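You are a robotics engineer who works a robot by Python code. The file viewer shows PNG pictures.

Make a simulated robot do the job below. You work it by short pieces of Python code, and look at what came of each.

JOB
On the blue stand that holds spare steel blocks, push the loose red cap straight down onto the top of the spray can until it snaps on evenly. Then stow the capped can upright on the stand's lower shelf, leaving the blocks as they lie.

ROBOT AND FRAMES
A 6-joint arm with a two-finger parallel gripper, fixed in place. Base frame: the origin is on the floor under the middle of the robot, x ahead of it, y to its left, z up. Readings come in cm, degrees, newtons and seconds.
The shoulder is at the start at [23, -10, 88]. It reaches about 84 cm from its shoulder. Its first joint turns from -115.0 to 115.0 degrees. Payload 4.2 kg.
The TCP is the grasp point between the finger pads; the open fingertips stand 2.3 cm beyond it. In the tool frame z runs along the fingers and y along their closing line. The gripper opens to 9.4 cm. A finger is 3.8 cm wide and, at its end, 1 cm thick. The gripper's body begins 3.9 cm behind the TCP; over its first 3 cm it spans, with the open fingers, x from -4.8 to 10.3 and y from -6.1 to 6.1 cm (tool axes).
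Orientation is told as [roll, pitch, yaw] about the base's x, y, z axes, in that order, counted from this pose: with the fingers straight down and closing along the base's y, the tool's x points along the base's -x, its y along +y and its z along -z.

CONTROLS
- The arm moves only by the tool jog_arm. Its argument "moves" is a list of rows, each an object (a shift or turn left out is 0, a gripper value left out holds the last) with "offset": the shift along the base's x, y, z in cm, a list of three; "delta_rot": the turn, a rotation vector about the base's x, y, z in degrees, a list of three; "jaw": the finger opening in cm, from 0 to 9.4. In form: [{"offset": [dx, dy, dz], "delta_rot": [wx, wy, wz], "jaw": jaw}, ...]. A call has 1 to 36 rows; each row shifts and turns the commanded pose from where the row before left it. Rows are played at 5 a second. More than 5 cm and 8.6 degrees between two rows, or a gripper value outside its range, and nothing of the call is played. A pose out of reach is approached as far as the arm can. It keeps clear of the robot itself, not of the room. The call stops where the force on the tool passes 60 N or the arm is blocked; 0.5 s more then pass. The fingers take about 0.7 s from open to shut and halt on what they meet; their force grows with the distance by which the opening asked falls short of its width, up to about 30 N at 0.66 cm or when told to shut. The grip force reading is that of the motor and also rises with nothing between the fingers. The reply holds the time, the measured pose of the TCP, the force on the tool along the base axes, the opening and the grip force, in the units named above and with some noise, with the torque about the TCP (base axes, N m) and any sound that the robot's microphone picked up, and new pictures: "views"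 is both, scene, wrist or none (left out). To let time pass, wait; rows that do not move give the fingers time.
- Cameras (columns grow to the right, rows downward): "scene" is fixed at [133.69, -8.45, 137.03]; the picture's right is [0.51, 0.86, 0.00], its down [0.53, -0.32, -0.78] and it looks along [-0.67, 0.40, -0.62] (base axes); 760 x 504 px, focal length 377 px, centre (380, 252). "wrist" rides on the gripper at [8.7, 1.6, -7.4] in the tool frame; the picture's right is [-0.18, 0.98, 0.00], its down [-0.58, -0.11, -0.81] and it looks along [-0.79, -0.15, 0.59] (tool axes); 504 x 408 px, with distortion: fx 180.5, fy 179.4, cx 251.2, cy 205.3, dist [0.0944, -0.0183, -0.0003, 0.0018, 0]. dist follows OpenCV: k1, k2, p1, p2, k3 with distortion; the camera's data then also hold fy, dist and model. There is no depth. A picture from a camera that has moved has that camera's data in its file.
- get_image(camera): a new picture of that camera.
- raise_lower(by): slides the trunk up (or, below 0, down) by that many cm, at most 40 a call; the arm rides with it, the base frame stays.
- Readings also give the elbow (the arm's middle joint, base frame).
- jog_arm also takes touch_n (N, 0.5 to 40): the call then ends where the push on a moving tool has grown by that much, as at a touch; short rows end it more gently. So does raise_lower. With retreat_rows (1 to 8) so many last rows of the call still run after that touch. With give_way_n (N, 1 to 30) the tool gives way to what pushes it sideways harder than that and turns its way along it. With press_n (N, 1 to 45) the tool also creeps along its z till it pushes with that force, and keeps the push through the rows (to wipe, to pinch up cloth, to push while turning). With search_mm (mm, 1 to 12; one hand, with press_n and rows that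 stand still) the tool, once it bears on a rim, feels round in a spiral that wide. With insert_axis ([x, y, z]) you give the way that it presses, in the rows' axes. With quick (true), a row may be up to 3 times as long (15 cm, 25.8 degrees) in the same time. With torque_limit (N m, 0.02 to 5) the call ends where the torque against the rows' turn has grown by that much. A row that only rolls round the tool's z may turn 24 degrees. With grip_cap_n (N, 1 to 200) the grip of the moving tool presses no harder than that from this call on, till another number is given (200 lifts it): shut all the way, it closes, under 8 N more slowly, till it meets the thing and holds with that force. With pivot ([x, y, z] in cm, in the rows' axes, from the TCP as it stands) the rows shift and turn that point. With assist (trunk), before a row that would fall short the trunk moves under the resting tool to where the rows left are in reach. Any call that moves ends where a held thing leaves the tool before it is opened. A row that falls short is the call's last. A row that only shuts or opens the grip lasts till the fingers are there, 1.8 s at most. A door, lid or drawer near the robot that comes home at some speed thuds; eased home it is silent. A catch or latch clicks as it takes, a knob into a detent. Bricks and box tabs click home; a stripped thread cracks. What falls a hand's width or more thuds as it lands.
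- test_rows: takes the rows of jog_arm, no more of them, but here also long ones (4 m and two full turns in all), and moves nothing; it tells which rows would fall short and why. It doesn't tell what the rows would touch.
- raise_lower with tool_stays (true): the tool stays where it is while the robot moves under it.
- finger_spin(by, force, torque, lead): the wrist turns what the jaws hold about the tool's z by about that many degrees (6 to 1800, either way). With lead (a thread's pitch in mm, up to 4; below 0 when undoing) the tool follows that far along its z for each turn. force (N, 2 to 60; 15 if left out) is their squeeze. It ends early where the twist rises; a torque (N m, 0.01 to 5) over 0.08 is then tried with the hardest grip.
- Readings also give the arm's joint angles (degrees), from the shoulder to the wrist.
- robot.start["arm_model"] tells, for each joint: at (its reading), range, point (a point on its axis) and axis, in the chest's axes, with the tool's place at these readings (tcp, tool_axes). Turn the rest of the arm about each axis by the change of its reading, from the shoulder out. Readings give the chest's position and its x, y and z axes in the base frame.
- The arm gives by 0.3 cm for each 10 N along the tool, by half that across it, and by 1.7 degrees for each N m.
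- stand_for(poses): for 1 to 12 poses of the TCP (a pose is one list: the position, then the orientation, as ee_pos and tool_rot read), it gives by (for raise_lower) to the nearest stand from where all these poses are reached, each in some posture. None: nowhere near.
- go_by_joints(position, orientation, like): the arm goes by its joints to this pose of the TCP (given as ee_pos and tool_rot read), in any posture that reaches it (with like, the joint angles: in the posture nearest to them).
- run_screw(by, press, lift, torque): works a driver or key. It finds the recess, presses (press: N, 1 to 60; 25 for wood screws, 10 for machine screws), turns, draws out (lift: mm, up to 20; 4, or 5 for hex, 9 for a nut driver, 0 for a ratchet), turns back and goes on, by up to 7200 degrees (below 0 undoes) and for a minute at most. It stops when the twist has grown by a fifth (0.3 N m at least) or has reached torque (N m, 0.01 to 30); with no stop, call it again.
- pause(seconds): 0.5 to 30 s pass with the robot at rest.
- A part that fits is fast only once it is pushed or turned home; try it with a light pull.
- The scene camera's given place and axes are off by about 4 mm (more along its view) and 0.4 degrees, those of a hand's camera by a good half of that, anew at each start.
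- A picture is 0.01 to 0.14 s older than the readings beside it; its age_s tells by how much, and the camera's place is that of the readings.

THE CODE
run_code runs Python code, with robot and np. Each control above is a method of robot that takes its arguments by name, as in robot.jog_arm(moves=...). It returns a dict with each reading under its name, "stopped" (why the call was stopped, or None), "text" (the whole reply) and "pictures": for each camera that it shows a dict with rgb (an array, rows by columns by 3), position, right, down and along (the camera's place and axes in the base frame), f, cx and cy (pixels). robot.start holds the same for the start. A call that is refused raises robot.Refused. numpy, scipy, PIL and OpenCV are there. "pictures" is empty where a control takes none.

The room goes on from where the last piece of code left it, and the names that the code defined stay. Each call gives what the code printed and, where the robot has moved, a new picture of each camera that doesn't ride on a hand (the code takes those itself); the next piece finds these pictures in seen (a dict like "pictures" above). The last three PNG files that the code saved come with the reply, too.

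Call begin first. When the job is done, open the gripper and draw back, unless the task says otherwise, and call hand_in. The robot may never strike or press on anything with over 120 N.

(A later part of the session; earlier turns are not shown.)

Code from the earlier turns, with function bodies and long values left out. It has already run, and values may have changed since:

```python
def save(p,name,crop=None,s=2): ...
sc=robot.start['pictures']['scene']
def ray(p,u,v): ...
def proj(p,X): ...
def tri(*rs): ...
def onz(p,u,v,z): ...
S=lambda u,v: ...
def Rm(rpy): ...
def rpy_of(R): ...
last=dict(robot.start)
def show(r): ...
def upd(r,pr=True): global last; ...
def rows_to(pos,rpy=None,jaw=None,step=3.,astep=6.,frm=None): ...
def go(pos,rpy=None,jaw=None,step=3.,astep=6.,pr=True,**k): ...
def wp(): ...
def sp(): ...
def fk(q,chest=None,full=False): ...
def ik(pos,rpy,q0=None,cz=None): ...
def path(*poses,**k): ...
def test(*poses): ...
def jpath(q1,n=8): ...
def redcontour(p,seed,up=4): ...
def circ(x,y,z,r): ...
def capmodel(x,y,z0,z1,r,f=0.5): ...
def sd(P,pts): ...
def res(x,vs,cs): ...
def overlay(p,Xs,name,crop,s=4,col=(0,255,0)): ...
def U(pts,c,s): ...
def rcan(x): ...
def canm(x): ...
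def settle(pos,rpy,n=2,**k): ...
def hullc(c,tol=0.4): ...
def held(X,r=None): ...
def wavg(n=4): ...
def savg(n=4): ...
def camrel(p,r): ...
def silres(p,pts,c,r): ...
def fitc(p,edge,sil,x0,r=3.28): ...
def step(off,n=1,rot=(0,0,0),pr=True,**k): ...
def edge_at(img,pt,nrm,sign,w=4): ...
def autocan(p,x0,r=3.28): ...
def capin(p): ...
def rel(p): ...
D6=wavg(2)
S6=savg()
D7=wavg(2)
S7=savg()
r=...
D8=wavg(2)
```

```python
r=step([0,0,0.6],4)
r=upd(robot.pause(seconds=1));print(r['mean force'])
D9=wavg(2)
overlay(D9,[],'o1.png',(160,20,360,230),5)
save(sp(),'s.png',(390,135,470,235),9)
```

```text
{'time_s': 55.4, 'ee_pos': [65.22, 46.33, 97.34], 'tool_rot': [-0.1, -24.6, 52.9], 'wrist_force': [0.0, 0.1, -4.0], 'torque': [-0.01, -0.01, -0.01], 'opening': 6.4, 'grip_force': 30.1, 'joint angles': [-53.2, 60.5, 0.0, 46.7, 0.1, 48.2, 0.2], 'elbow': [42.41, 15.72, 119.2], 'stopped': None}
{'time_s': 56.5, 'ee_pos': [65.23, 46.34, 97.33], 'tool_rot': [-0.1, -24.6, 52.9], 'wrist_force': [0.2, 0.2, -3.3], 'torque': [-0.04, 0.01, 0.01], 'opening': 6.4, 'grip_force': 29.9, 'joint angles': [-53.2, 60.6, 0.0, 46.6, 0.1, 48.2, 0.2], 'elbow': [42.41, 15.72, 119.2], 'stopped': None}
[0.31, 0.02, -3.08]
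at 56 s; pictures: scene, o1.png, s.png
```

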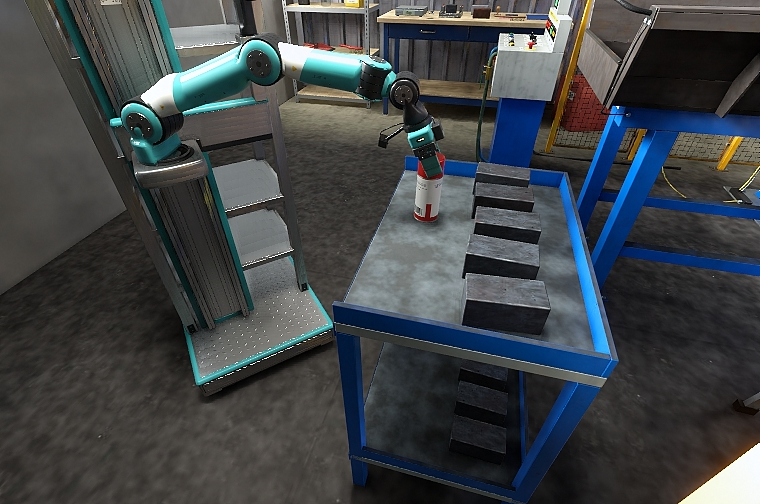

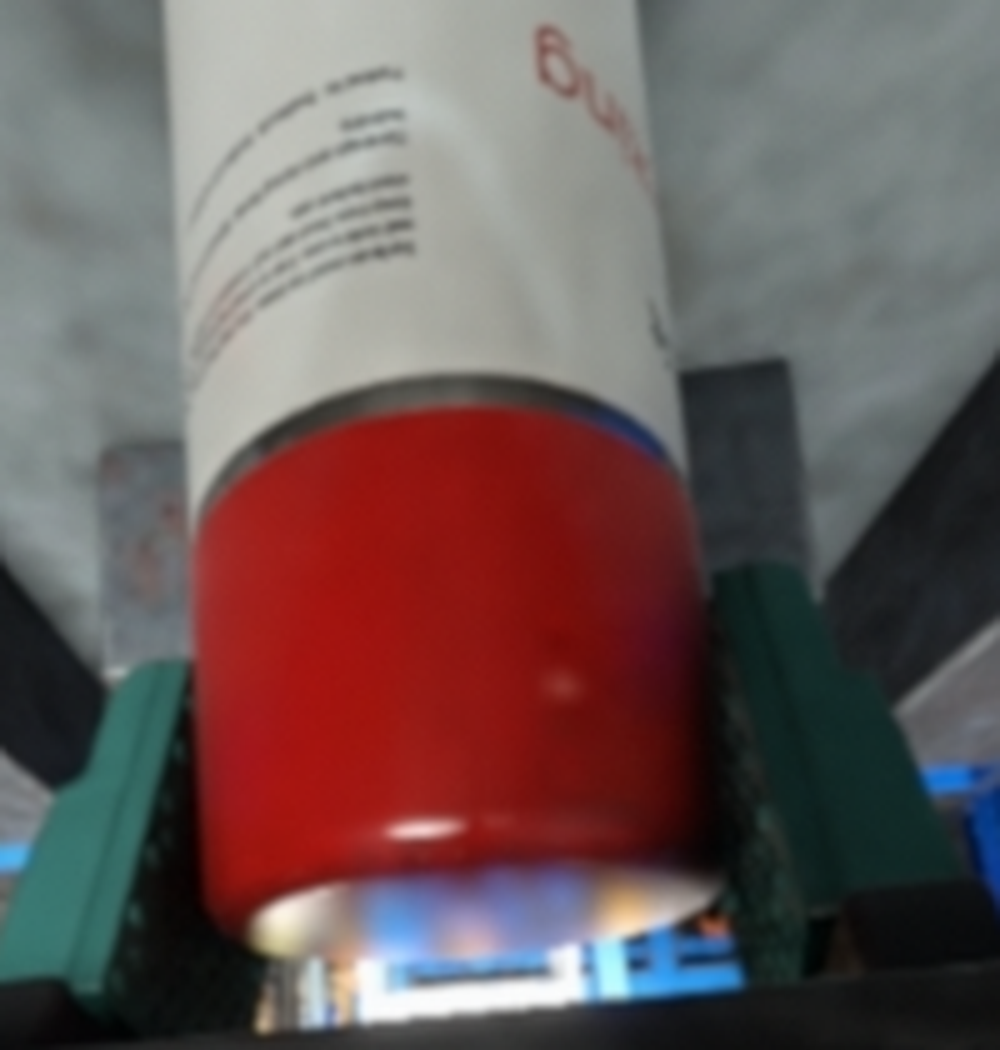

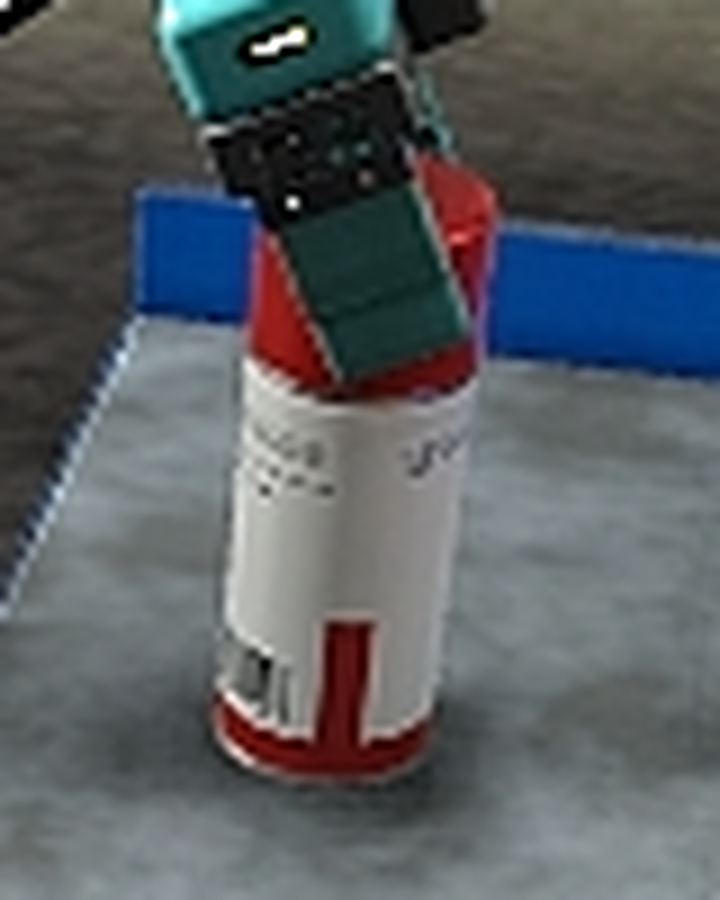

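```python
for i in range(8):
    r=robot.jog_arm(moves=[{'offset':[0,0,-0.15]},{},{}]); upd(r,False)
    print(i,r['ee_pos'],r['wrist_force'],r.get('mean force'),r['torque'])
    if r.get('mean force',r['wrist_force'])[2]>-0.3: break
upd(robot.jog_arm(moves=[{'jaw':6.6},{'jaw':6.9},{'jaw':7.4},{'jaw':8.2},{'jaw':9.4},{}]))
step([0,0,6],4)
go([58.1,36.9,104],[0,-25,53])
E1=wavg(2)
overlay(E1,[],'o1.png',(160,0,360,210),5)
save(sp(),'s.png',(390,135,470,235),9)
```

```text
0 [65.21, 46.26, 96.98] [-0.7, 0.0, -2.7] [-0.23, -0.17, -3.1] [-0.03, 0.0, -0.02]
1 [65.19, 46.2, 96.93] [0.5, -0.4, -2.8] [0.21, -0.22, -3.03] [0.0, -0.04, 0.02]
2 [65.23, 46.25, 96.73] [0.3, -0.1, -3.6] [0.03, -0.28, -3.4] [0.0, -0.01, 0.0]
3 [65.32, 46.22, 96.62] [-0.3, 0.4, -2.6] [-0.02, -0.08, -2.33] [0.0, 0.03, 0.0]
4 [65.2, 46.05, 96.6] [1.4, -0.7, 1.1] [-0.1, -0.01, 0.81] [0.07, -0.02, 0.01]
{'time_s': 62.1, 'ee_pos': [65.22, 46.05, 96.56], 'tool_rot': [0.1, -24.7, 52.8], 'wrist_force': [-0.9, 0.6, -0.6], 'torque': [-0.01, -0.01, 0.02], 'opening': 9.4, 'grip_force': 0.0, 'joint angles': [-53.0, 60.9, 0.0, 47.2, 0.0, 47.4, 0.2], 'elbow': [42.56, 15.82, 118.93], 'stopped': None}
{'time_s': 63.4, 'ee_pos': [65.25, 46.32, 102.66], 'tool_rot': [0.1, -24.7, 52.8], 'wrist_force': [0.0, -0.7, -0.9], 'torque': [-0.01, 0.0, 0.03], 'opening': 9.4, 'grip_force': 0.1, 'joint angles': [-53.1, 58.4, 0.0, 41.1, 0.0, 56.0, 0.2], 'elbow': [41.85, 15.46, 120.28], 'stopped': None}
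{'time_s': 64.7, 'ee_pos': [57.98, 36.9, 104.1], 'tool_rot': [0.1, -24.8, 52.8], 'wrist_force': [0.3, 0.5, -0.2], 'torque': [0.0, 0.0, 0.01], 'opening': 9.4, 'grip_force': 0.1, 'joint angles': [-53.2, 33.2, 0.0, 86.4, 0.1, 35.7, 0.3], 'elbow': [36.4, 7.83, 132.31], 'stopped': None}
at 65 s; pictures: scene, o1.png, s.png
```

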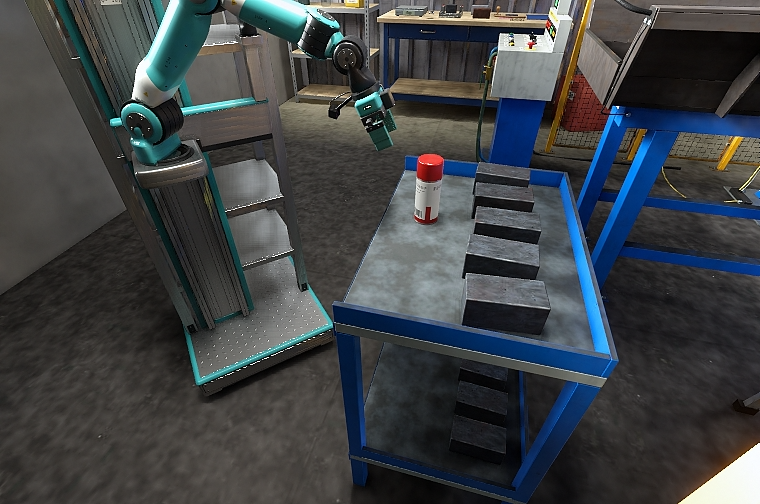

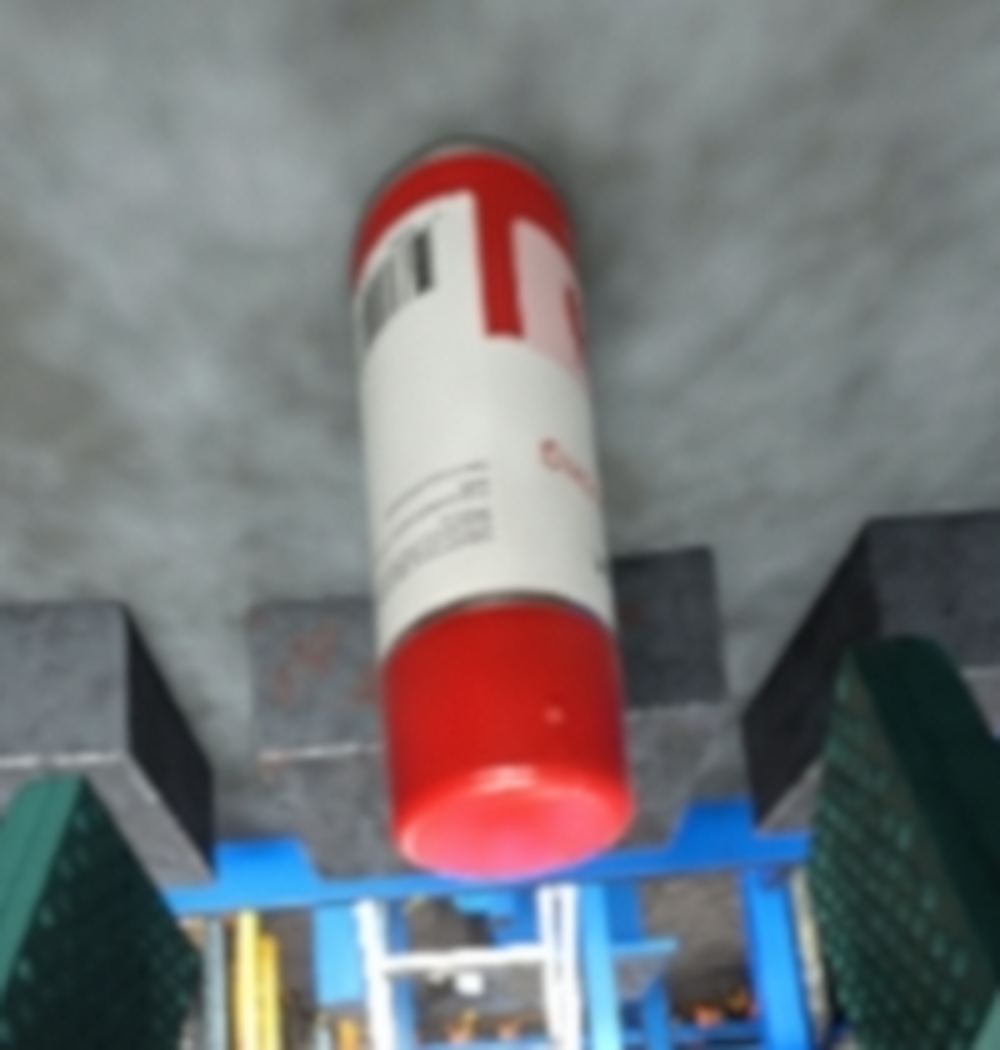

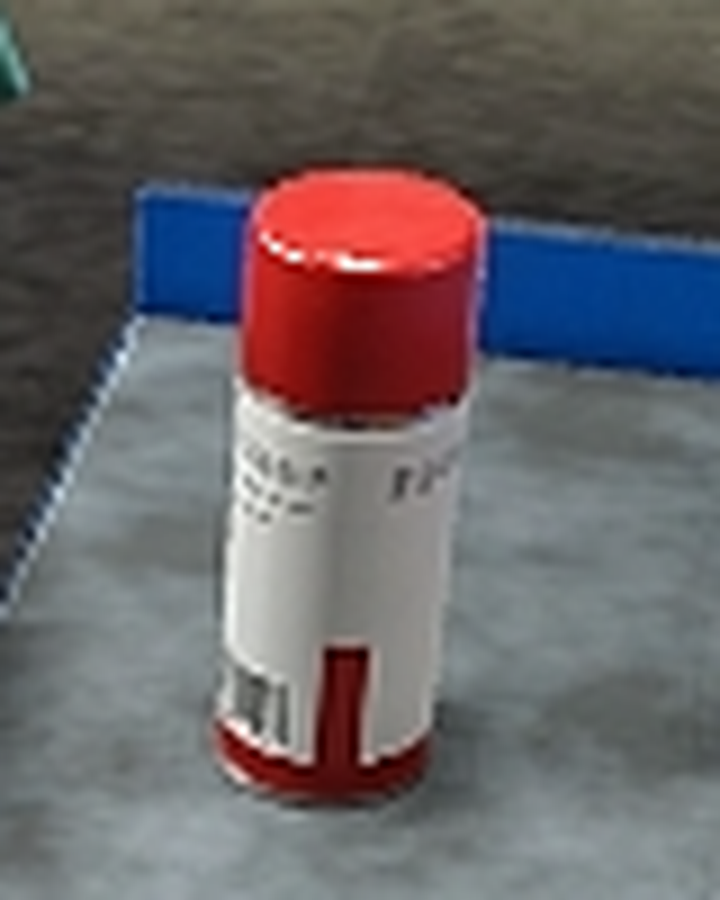

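```python
import warnings; warnings.filterwarnings('ignore')
def Rside(psi,dip=0):
    a,d=np.radians([psi,dip]); z=np.array([np.cos(a)*np.cos(d),np.sin(a)*np.cos(d),-np.sin(d)])
    x=np.array([np.cos(a)*np.sin(d),np.sin(a)*np.sin(d),np.cos(d)]); return np.stack([x,np.cross(z,x),z],1)
def pol(r,az,z): return np.array([22.9+r*np.cos(np.radians(az)),-10+r*np.sin(np.radians(az)),z])
print('base corners',[onz(sc,333,326,z) for z in (10,15,20,25)],[onz(sc,196,385,z) for z in (10,15,20,25)],onz(sc,207,398,0))
np.set_printoptions(suppress=True,linewidth=160)
for psi in (38,43,63,68):
  for cz,r,az,z in [(105,69.5,53,88),(90,69.5,53,88),(90,56,53,90),(90,48,53,90),(41,48,53,36),(41,69,53,29)]:
    sols=[ik(pol(r,az,z),Rside(psi,3),[-53,40,0,100,0,-45,s*165],cz) for s in (1,-1)]
    print(psi,cz,r,z,min(sols,key=lambda t:t[1]))
```

```text
base corners [array([29.75, 29.52, 10.  ]), array([33.84, 28.02, 15.  ]), array([37.93, 26.53, 20.  ]), array([42.02, 25.03, 25.  ])] [array([ 29.51, -26.91,  10.  ]), array([ 33.61, -26.19,  15.  ]), array([ 37.71, -25.46,  20.  ]), array([ 41.81, -24.73,  25.  ])] [ 29.53 -25.68   0.  ]
38 105 69.5 88 (array([ -63.3,   72.1,    0. ,   77.4,   40.4,  -48.7, -146. ]), 0.0)
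38 90 69.5 88 (array([ -62.4,   52. ,    0. ,   86.2,   32.6,  -39.9, -156.3]), 0.0)
38 90 56 90 (array([ -68.6,   38.1,    0. ,  119.1,   53.1,  -50.5, -132.5]), 0.0)
38 90 48 90 (array([ -75.2,   37.7,    0. ,  136.8,   77.9,  -51.9, -102.9]), 0.0)
38 41 48 36 (array([-47.4,  48.2,   0. , 136.1, -82.1, -99.5,  98.5]), 0.0)
38 41 69 29 (array([ -63.3,   64.5,    0. ,   83.3,   39.1,  -47.4, -147.7]), 0.0)
43 105 69.5 88 (array([ -60.6,   70.4,    0. ,   80.3,   30.6,  -53.6, -153.6]), 0.0)
43 90 69.5 88 (array([ -59.6,   50.5,    0. ,   88.4,   23.2,  -43.4, -162.7]), 0.0)
43 90 56 90 (array([ -65.1,   36. ,    0. ,  120.7,   42.3,  -56. , -141.8]), 0.0)
43 90 48 90 (array([ -72.5,   36.7,    0. ,  138. ,   75. ,  -59.3, -105.6]), 0.0)
43 41 48 36 (array([-44.9,  46.2,   0. , 137.4, -74. , -92. , 106.1]), 0.0)
43 41 69 29 (array([ -60.5,   62.9,    0. ,   85.9,   29.1,  -51.9, -155.4]), 0.0)
63 105 69.5 88 (array([-45.3,  70.5,   0. ,  80.3, -30.7, -53.6, 153.5]), 0.0)
63 90 69.5 88 (array([-46.3,  50.5,   0. ,  88.4, -23.2, -43.3, 162.7]), 0.0)
63 90 56 90 (array([-40.8,  36. ,   0. , 120.7, -42.4, -56. , 141.6]), 0.0)
63 90 48 90 (array([-33.4,  36.8,   0. , 138. , -75.1, -59.3, 105.5]), 0.0)
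63 41 48 36 (array([ -61. ,   46.2,    0. ,  137.4,   74.2,  -92.1, -105.9]), 0.0)
63 41 69 29 (array([-45.4,  62.9,   0. ,  85.9, -29.2, -51.9, 155.3]), 0.0)
68 105 69.5 88 (array([-42.6,  72.2,   0. ,  77.4, -40.5, -48.7, 145.9]), 0.0)
68 90 69.5 88 (array([-43.5,  52. ,   0. ,  86.1, -32.7, -39.9, 156.3]), 0.0)
68 90 56 90 (array([-37.3,  38.1,   0. , 119. , -53.2, -50.5, 132.4]), 0.0)
68 90 48 90 (array([-30.7,  37.7,   0. , 136.7, -78. , -51.8, 102.9]), 0.0)
68 41 48 36 (array([-58.5,  48.3,   0. , 136.1,  82.2, -99.6, -98.4]), 0.0)
68 41 69 29 (array([-42.6,  64.5,   0. ,  83.2, -39.1, -47.3, 147.7]), 0.0)
at 65 s; pictures: none, as the robot has not moved
```

```python
q=np.array([-53,40,0,100,0,-45,-165.])
for cz,r,az,z in [(105,54,53,118),(75,69.7,53,88),(75,69.7,53,91),(75,56,53,91),(75,48,53,91),(75,48,47,91),(41,48,47,57),(41,54,47,50),(41,60,47,42),(41,69,47,36),(41,69,47,28),(41,61,47,28),(41,58,47,34)]:
    q,e=ik(pol(r,az,z),Rside(az-6,3),q,cz); p,R,pts=fk(q,[22.9,0,cz],True)
    print(cz,r,az,z,q,e,'elbow',pts[2].round(0),'wrist',pts[4].round(0))
q,e=ik(pol(54,53,118),Rside(47,3),[-53,40,0,100,0,-45,-165.]);print(q,rpy_of(Rside(47,3)));jpath(q)
```

```text
105 54 53 118 [ -59.2   14.1    0.   120.9   16.2  -40.7 -168.6] 0.0 elbow [ 29.   0. 138.] wrist [ 43.  20. 119.]
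75 69.7 53 88 [ -57.6   36.1    0.    84.2   13.2  -27.  -172. ] 0.98 elbow [ 36.  10. 101.] wrist [52. 33. 89.]
75 69.7 53 91 [ -57.8   34.2    0.    81.9   13.3  -22.9 -172. ] 1.42 elbow [ 35.   9. 102.] wrist [52. 33. 92.]
75 56 53 91 [ -58.4   13.9    0.   114.3   13.9  -34.3 -171.5] 0.0 elbow [ 29.   0. 108.] wrist [45. 22. 92.]
75 48 53 91 [ -60.7    2.5    0.   129.7   17.4  -37.7 -168.4] 0.0 elbow [ 25.  -5. 110.] wrist [40. 15. 92.]
75 48 47 91 [ -54.7    2.5    0.   129.7   17.4  -37.7 -168.4] 0.0 elbow [ 26.  -6. 110.] wrist [42. 13. 92.]
41 48 47 57 [ -54.7    2.5    0.   129.7   17.4  -37.7 -168.4] 0.0 elbow [26. -6. 76.] wrist [42. 13. 58.]
41 54 47 50 [ -53.8   18.9    0.   123.5   19.2  -47.7 -164.9] 0.0 elbow [32.  2. 73.] wrist [46. 18. 51.]
41 60 47 42 [ -53.1   35.9    0.   113.    21.   -54.1 -162.1] 0.0 elbow [37.  9. 67.] wrist [51. 22. 43.]
41 69 47 36 [ -51.3   52.7    0.    90.5   15.9  -49.  -167.3] 0.0 elbow [42. 13. 59.] wrist [57. 29. 37.]
41 69 47 28 [ -51.8   63.1    0.    86.8   19.2  -55.3 -163.4] 0.0 elbow [43. 16. 54.] wrist [57. 29. 29.]
41 61 47 28 [ -55.8   58.5    0.   105.8   39.3  -66.3 -142.3] 0.0 elbow [41. 16. 56.] wrist [51. 23. 29.]
41 58 47 34 [ -56.4   47.5    0.   115.9   39.1  -65.1 -142.7] 0.0 elbow [39. 14. 62.] wrist [49. 21. 35.]
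[ -59.2   14.1    0.   120.9   16.2  -40.7 -168.7] [   0.   87. -133.]
[ 57.9  36.8 104. ] [ 0.25  0.33 -0.91] elbow [ 36.   8. 132.] wrist [ 53.  31. 120.]
[ 58.3  37.1 105.3] [ 0.35  0.42 -0.83] elbow [ 35.   7. 133.] wrist [ 52.  30. 120.]
[ 58.5  37.2 106.8] [ 0.45  0.5  -0.74] elbow [ 34.   6. 134.] wrist [ 51.  28. 120.]
[ 58.6  37.  108.7] [ 0.53  0.57 -0.63] elbow [ 33.   5. 135.] wrist [ 49.  27. 120.]
[ 58.3  36.4 110.8] [ 0.6   0.62 -0.5 ] elbow [ 32.   4. 136.] wrist [ 48.  25. 120.]
[ 57.7  35.6 113.1] [ 0.65  0.67 -0.36] elbow [ 31.   3. 137.] wrist [ 46.  24. 119.]
[ 56.8  34.5 115.5] [ 0.68  0.7  -0.21] elbow [ 30.   2. 137.] wrist [ 45.  22. 119.]
[ 55.4  33.1 117.9] [ 0.68  0.73 -0.05] elbow [ 29.   0. 138.] wrist [ 43.  20. 119.]
at 65 s; pictures: none, as the robot has not moved
```

```python
def gom(pos,R,**k): return go(pos,rpy_of(R),**k)
go(pol(55,53,111),[0,-28,53],pr=False)
q,e=ik(pol(53,53,116),Rside(45,3),[-53,40,0,100,0,-45,-165.]);print(q,e)
upd(robot.go_by_joints(position=pol(53,53,116).tolist(),orientation=rpy_of(Rside(45,3)).tolist(),like=q.tolist()))
print(Rm(last['tool_rot']).round(2))
F1=wp();save(F1,'f1.png')
```

```text
[ -61.8   15.6    0.   123.9   23.7  -43.9 -162.2] 0.0
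{'time_s': 69.4, 'ee_pos': [54.82, 32.27, 115.94], 'tool_rot': [-0.7, 86.9, -135.7], 'wrist_force': [-0.1, 0.5, -1.2], 'torque': [0.0, -0.03, -0.01], 'opening': 9.4, 'grip_force': 0.0, 'joint angles': [-61.9, 15.6, 0.0, 124.0, 23.6, -43.8, -162.2], 'elbow': [28.92, 1.42, 137.72], 'stopped': None}
[[ 0.04  0.71  0.71]
 [ 0.04 -0.71  0.71]
 [ 1.   -0.   -0.05]]
at 69 s; pictures: scene, f1.png
```

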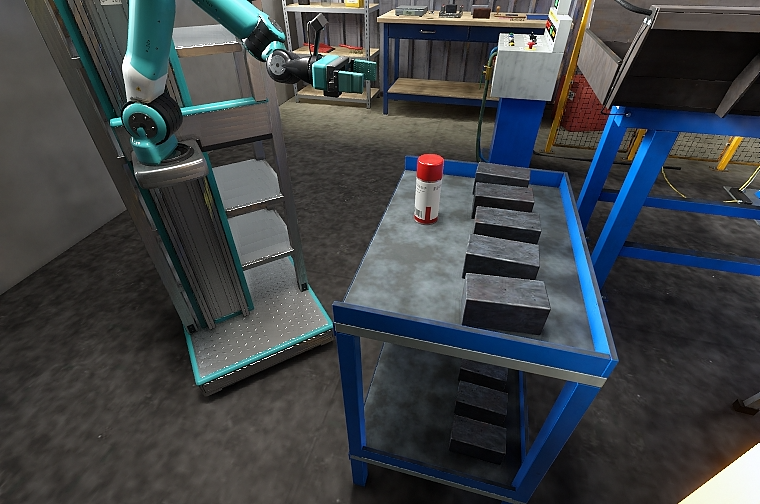

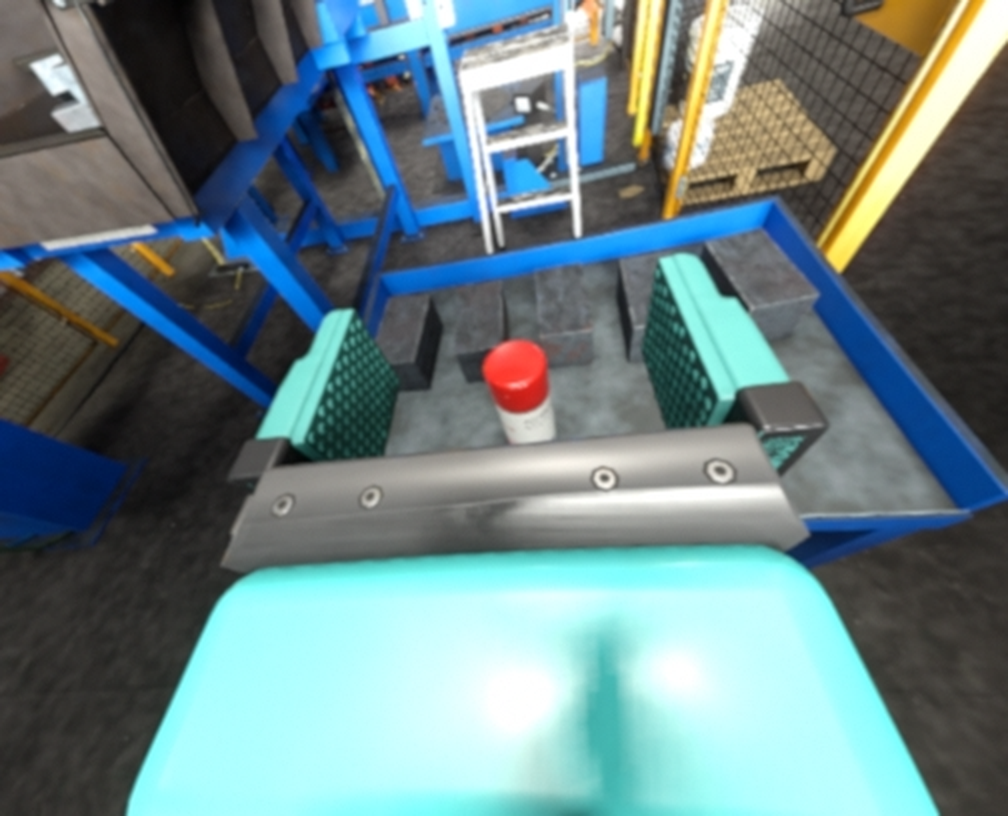

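```python
gom(pol(48,52,119),Rside(45,3))
upd(robot.raise_lower(by=-32))
F2=wp();save(F2,'f2.png')
```

```text
{'time_s': 70.3, 'ee_pos': [52.73, 27.92, 119.09], 'tool_rot': [-1.7, 86.8, -136.6], 'wrist_force': [0.6, 0.4, -0.1], 'torque': [0.02, -0.01, 0.01], 'opening': 9.4, 'grip_force': 0.0, 'joint angles': [-60.8, 5.1, 0.0, 130.8, 20.9, -40.7, -165.0], 'elbow': [26.14, -4.25, 139.54], 'stopped': None}
{'time_s': 74.7, 'ee_pos': [52.76, 27.96, 87.12], 'tool_rot': [-2.0, 86.9, -136.9], 'wrist_force': [-0.4, 0.2, -0.6], 'torque': [0.01, -0.01, 0.01], 'opening': 9.4, 'grip_force': 0.1, 'joint angles': [-61.0, 5.3, 0.0, 130.9, 21.2, -41.0, -164.7], 'elbow': [26.37, -3.99, 107.59], 'stopped': None}
at 75 s; pictures: scene, f2.png
```

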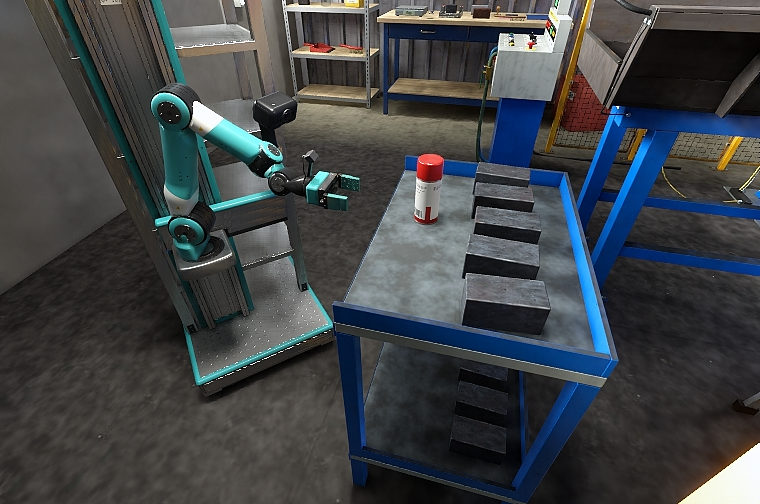

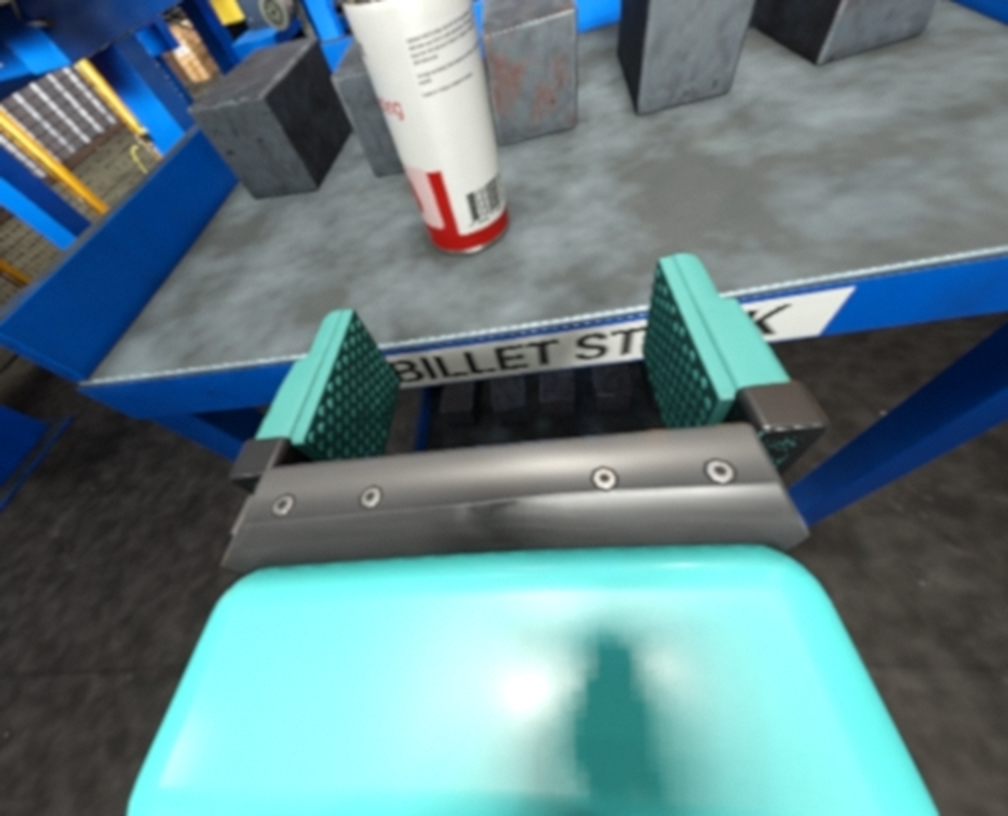

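```python
print([onz(F2,u/2,v/2,79.7) for u,v in [(85,383),(500,326),(1000,246)]])
r=upd(robot.raise_lower(by=-31.5,touch_n=10)); print(r['chest position'],r['trunk travel left (down, up)'])
F3=wp();save(F3,'f3.png')
```

```text
[array([37.42, 57.72, 79.7 ]), array([59.15, 36.47, 79.7 ]), array([76.82, 18.66, 79.7 ])]
{'time_s': 94.8, 'ee_pos': [52.78, 27.98, 55.67], 'tool_rot': [-2.0, 86.9, -136.9], 'wrist_force': [0.1, 0.2, -0.1], 'torque': [0.0, -0.02, 0.0], 'opening': 9.4, 'grip_force': 0.1, 'joint angles': [-60.8, 5.2, 0.0, 130.8, 21.0, -40.8, -165.0], 'elbow': [26.23, -4.07, 76.02], 'stopped': None}
[22.96, -0.02, 41.54] [-1.0, 98.0]
at 95 s; pictures: scene, f3.png
```

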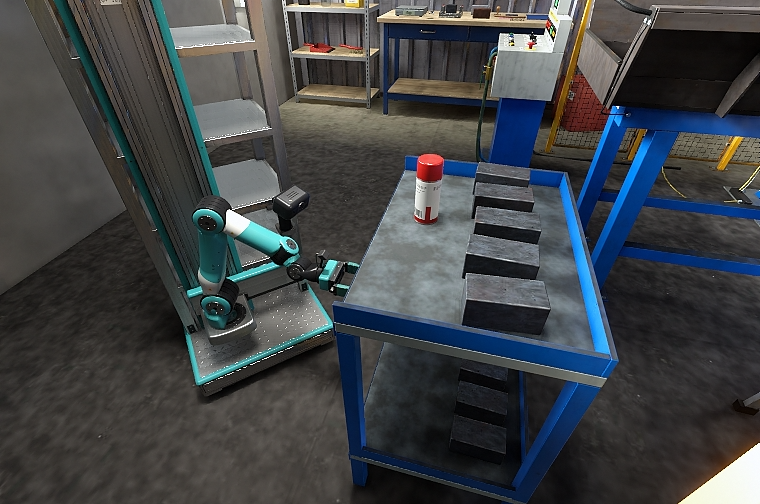

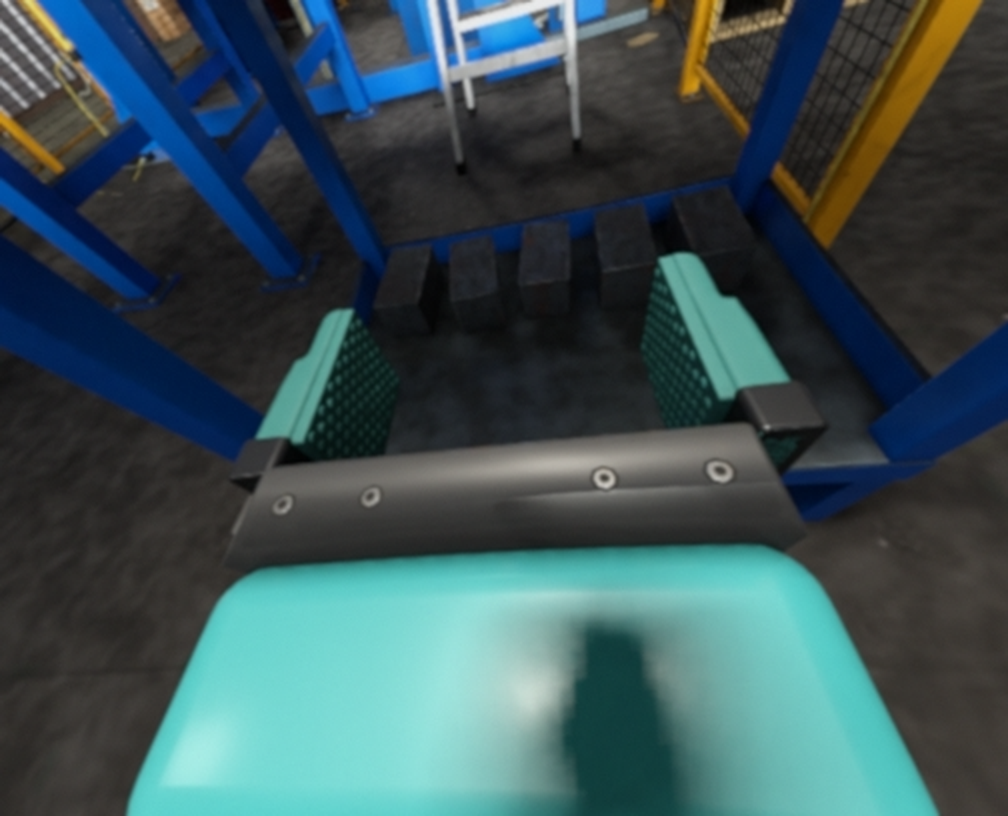

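```python
for z in (18,20,22,24,26): print(z,[onz(F3,u/2,v/2,z) for u,v in [(800,468),(885,462),(545,314),(622,305),(478,328)]])
IN=[(pol(54,50,50),rpy_of(Rside(44,3))),(pol(61,49,43),rpy_of(Rside(43,3))),(pol(69,48,38),rpy_of(Rside(42,3)))]
test(*IN,(pol(69,48,28),rpy_of(Rside(42,3))))
upd(robot.jog_arm(moves=path(*IN[:2],step=2),touch_n=10))
F4=wp();save(F4,'f4.png')
```

```text
18 [array([81.09, 16.01, 18.  ]), array([86.82, 10.47, 18.  ]), array([85.09, 58.37, 18.  ]), array([93.9 , 48.41, 18.  ]), array([75.48, 66.52, 18.  ])]
20 [array([79.72, 16.26, 20.  ]), array([85.21, 10.96, 20.  ]), array([83.55, 56.8 , 20.  ]), array([91.98, 47.28, 20.  ]), array([74.35, 64.6 , 20.  ])]
22 [array([78.35, 16.51, 22.  ]), array([83.59, 11.45, 22.  ]), array([82.01, 55.24, 22.  ]), array([90.06, 46.14, 22.  ]), array([73.22, 62.69, 22.  ])]
24 [array([76.98, 16.76, 24.  ]), array([81.98, 11.94, 24.  ]), array([80.47, 53.67, 24.  ]), array([88.15, 45.  , 24.  ]), array([72.09, 60.77, 24.  ])]
26 [array([75.61, 17.01, 26.  ]), array([80.37, 12.43, 26.  ]), array([78.93, 52.11, 26.  ]), array([86.23, 43.86, 26.  ]), array([70.97, 58.86, 26.  ])]
4 every row is in reach
{'time_s': 102.4, 'ee_pos': [63.06, 36.04, 42.87], 'tool_rot': [3.7, 87.5, -133.2], 'wrist_force': [0.3, -0.5, 0.0], 'torque': [-0.01, 0.01, -0.01], 'opening': 9.4, 'grip_force': 0.0, 'joint angles': [-54.8, 36.6, 0.0, 110.6, 19.6, -52.9, -163.8], 'elbow': [36.71, 9.58, 67.52], 'stopped': None}
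at 102 s; pictures: scene, f4.png
```

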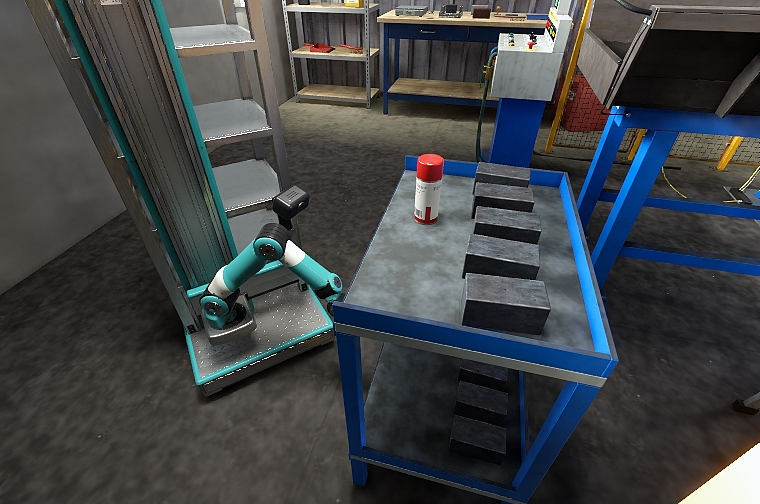

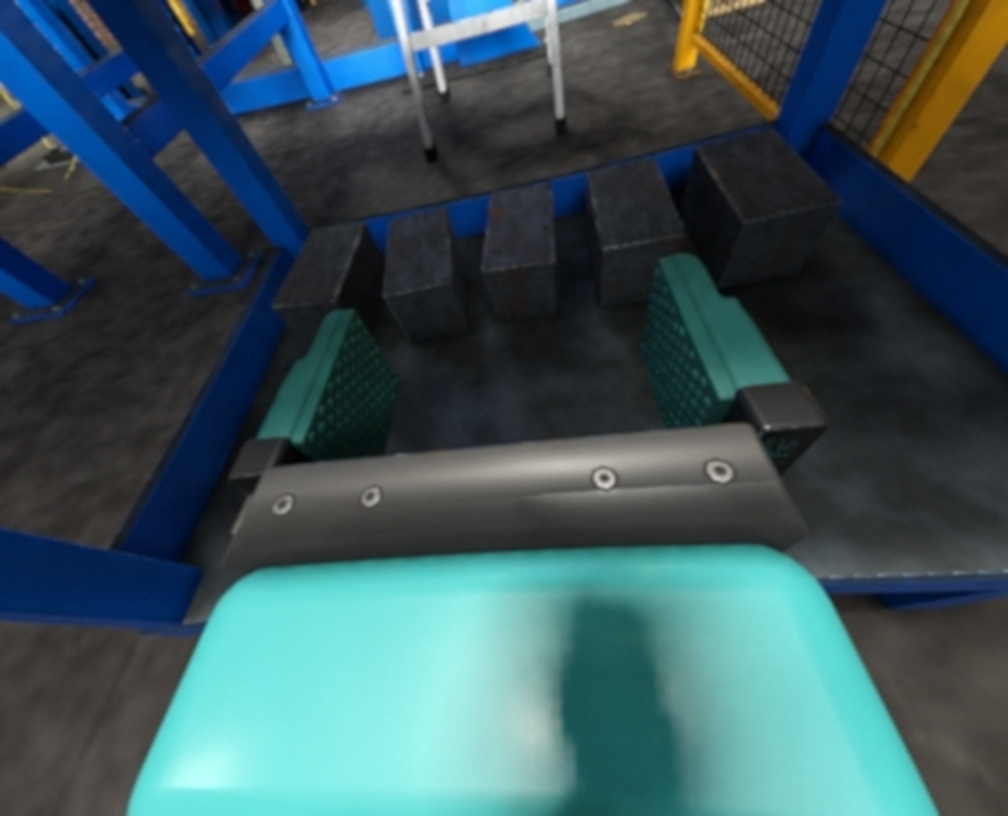

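```python
for a_,b_ in [((522,314),(497,319)),((569,311),(555,314)),((603,306),(601,305))]:
    print(tri(ray(F3,a_[0]/2,a_[1]/2),ray(F4,b_[0]/2,b_[1]/2)))
for z in (19,20,21,22): print(z,[onz(F4,u/2,v/2,z) for u,v in [(830,577),(1000,573),(525,317)]])
upd(robot.jog_arm(moves=path(IN[0],(pol(48,52,55.5),rpy_of(Rside(45,3))),step=2.5)))
r=upd(robot.raise_lower(by=36)); print(r['chest position'])
F5=wavg(2)
print(autocan if 0 else '')
overlay(F5,[circ(65.2,46.25,79.65,3.28),circ(65.2,46.25,92.2,3.28)],'o1.png',(130,0,350,200),5)
```

```text
(array([86.05, 65.97, 13.17]), [0.18, 0.18])
(array([84.3 , 52.21, 22.06]), [0.24, 0.24])
(array([99.03, 55.67, 10.4 ]), [0.04, 0.04])
19 [array([74.68, 20.96, 19.  ]), array([81.23, 14.29, 19.  ]), array([84.08, 57.41, 19.  ])]
20 [array([74.2 , 21.24, 20.  ]), array([80.56, 14.77, 20.  ]), array([83.32, 56.58, 20.  ])]
21 [array([73.73, 21.52, 21.  ]), array([79.89, 15.25, 21.  ]), array([82.56, 55.76, 21.  ])]
22 [array([73.25, 21.8 , 22.  ]), array([79.21, 15.73, 22.  ]), array([81.8 , 54.93, 22.  ])]
{'time_s': 104.6, 'ee_pos': [52.22, 28.0, 55.5], 'tool_rot': [-0.2, 86.5, -135.7], 'wrist_force': [-0.9, 0.4, 0.4], 'torque': [0.01, 0.02, -0.04], 'opening': 9.4, 'grip_force': 0.1, 'joint angles': [-62.4, 4.8, 0.0, 131.3, 23.4, -40.0, -163.4], 'elbow': [26.31, -4.15, 76.05], 'stopped': None}
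{'time_s': 109.5, 'ee_pos': [52.33, 27.84, 91.5], 'tool_rot': [-0.1, 86.4, -135.3], 'wrist_force': [0.5, 0.2, 0.1], 'torque': [0.03, 0.02, 0.0], 'opening': 9.4, 'grip_force': 0.0, 'joint angles': [-62.3, 5.0, 0.0, 131.3, 23.3, -40.1, -163.3], 'elbow': [26.23, -4.22, 112.12], 'stopped': None}
[22.94, -0.06, 77.51]
at 109 s; pictures: scene, o1.png
```

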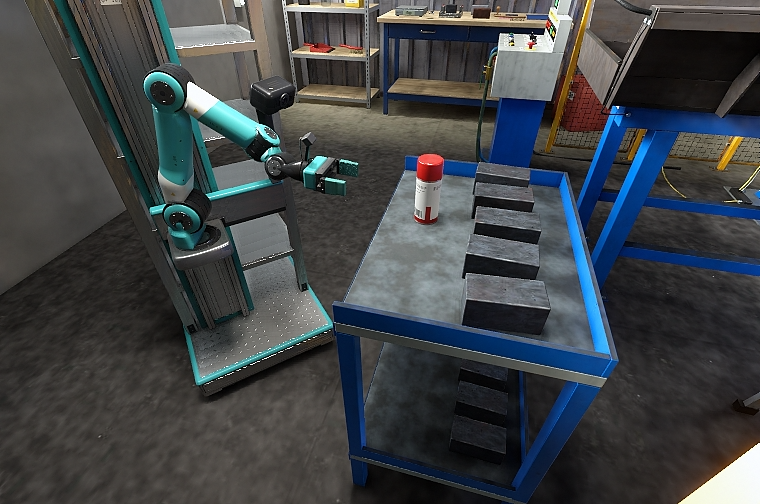

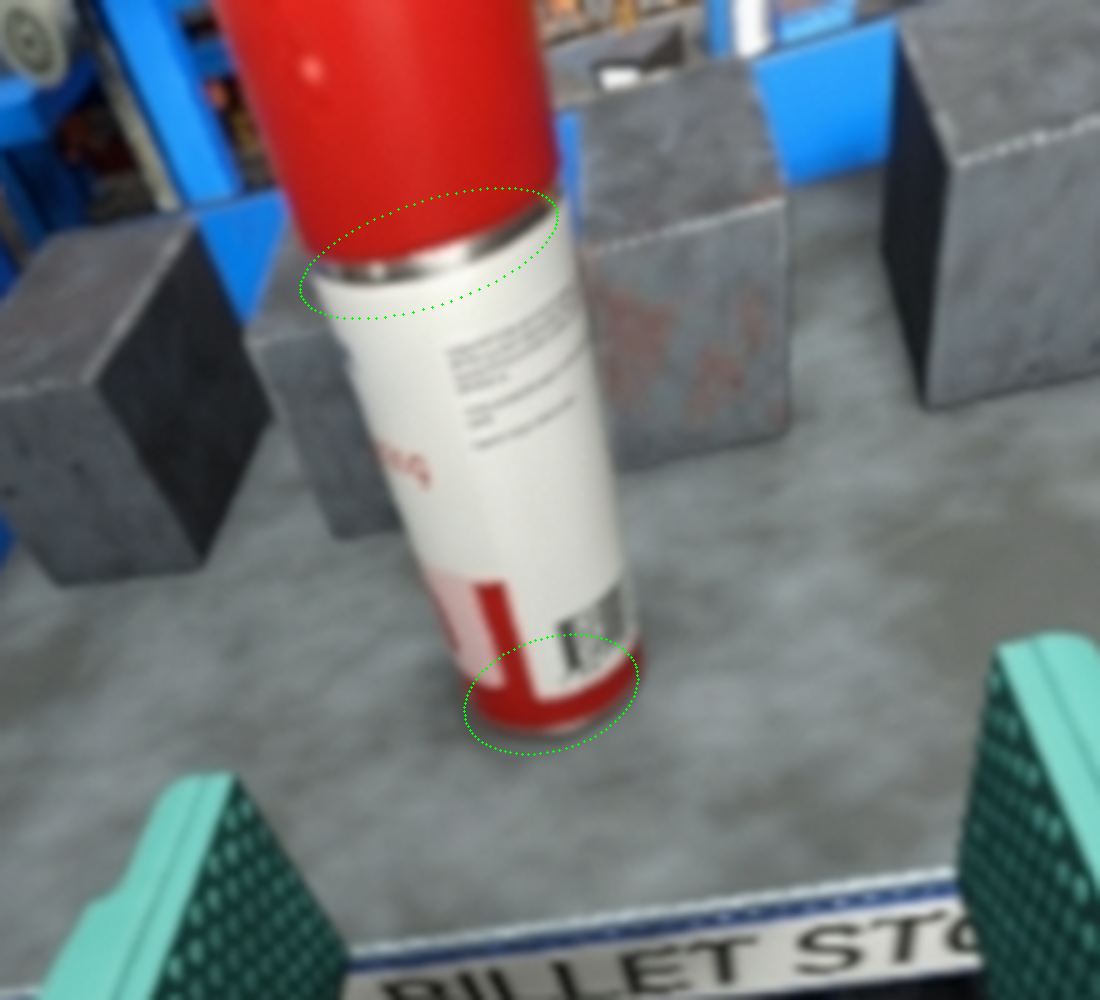

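```python
canxy=np.array([65.25,46.25,0]); PSI=44
dz=np.array([np.cos(np.radians(PSI)),np.sin(np.radians(PSI)),0]); dl=np.array([-dz[1],dz[0],0])
RS=Rside(PSI,2); gp=canxy-0.7*dz+[0,0,88.3]
print(ik(gp,RS),ik(gp+[0,0,3],RS))
test((gp-12*dz,rpy_of(RS)),(gp,rpy_of(RS)),(gp+[0,0,3],rpy_of(RS)))
upd(robot.jog_arm(moves=path((gp-12*dz,rpy_of(RS)),(gp-6.5*dz,rpy_of(RS)),step=2)))
upd(robot.pause(seconds=0.5))
F6=wavg(2)
overlay(F6,[circ(65.25,46.25,80,3.28),circ(65.25,46.25,88.3,3.28),np.array([last['ee_pos']])+np.outer(np.linspace(0,8,20),Rm(last['tool_rot'])[:,2])],'o1.png',(110,0,400,240),4)
```

```text
(array([ -58.7,   38.5,    0. ,   84.7,   17. ,  -30. , -170.8]), 0.0) (array([ -58.7,   36.3,    0. ,   82.6,   16.5,  -25.9, -172. ]), 0.09)
3 every row is in reach
{'time_s': 111.6, 'ee_pos': [59.98, 41.33, 88.53], 'tool_rot': [0.1, 88.4, -135.8], 'wrist_force': [0.2, -0.2, 1.0], 'torque': [0.01, 0.01, -0.01], 'opening': 9.4, 'grip_force': 0.0, 'joint angles': [-61.7, 29.6, 0.0, 101.2, 22.4, -37.0, -165.6], 'elbow': [32.74, 7.81, 106.08], 'stopped': None}
{'time_s': 112.1, 'ee_pos': [59.95, 41.29, 88.52], 'tool_rot': [-0.2, 88.4, -136.1], 'wrist_force': [0.3, 0.8, -0.1], 'torque': [-0.01, 0.01, 0.03], 'opening': 9.4, 'grip_force': 0.0, 'joint angles': [-61.7, 29.5, 0.0, 101.3, 22.3, -37.1, -165.6], 'elbow': [32.74, 7.81, 106.08], 'stopped': None}
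at 112 s; pictures: scene, o1.png
```

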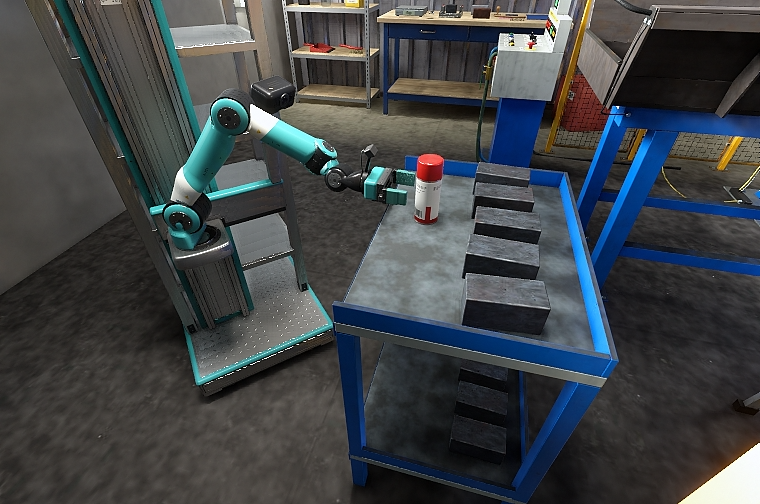

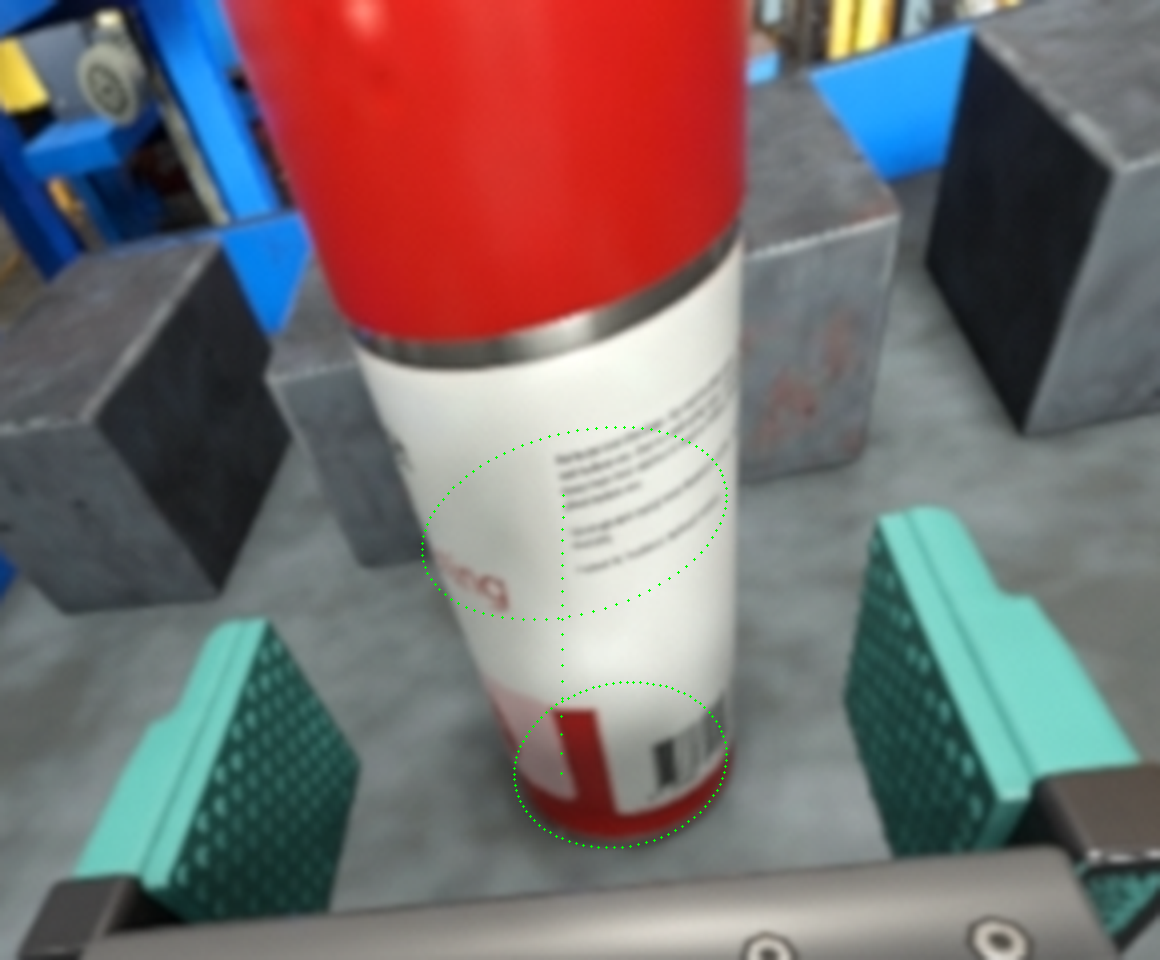

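```python
go(gp-0.1*dl,None,step=1,touch_n=3)
upd(robot.pause(seconds=0.5))
print((np.array(last['ee_pos'])-canxy)@dz,(np.array(last['ee_pos'])-canxy)@dl)
F7=wp();save(F7,'f7.png')
save(sp(),'s.png',(360,125,480,240),8)
```

```text
{'time_s': 115.3, 'ee_pos': [65.0, 45.54, 88.07], 'tool_rot': [-0.4, 88.6, -136.5], 'wrist_force': [0.6, 0.3, 0.6], 'torque': [0.0, 0.0, 0.01], 'opening': 9.4, 'grip_force': 0.0, 'joint angles': [-58.4, 38.6, 0.0, 85.1, 16.8, -31.0, -170.8], 'elbow': [35.58, 11.27, 102.57], 'stopped': None}
{'time_s': 115.8, 'ee_pos': [65.02, 45.56, 88.06], 'tool_rot': [-0.3, 88.4, -136.2], 'wrist_force': [0.2, -0.5, 0.1], 'torque': [0.0, 0.0, 0.02], 'opening': 9.4, 'grip_force': 0.0, 'joint angles': [-58.4, 38.6, 0.0, 85.1, 16.8, -31.0, -170.8], 'elbow': [35.58, 11.27, 102.57], 'stopped': None}
-0.6447624296945992 -0.33657303702809555
at 116 s; pictures: scene, f7.png, s.png
```

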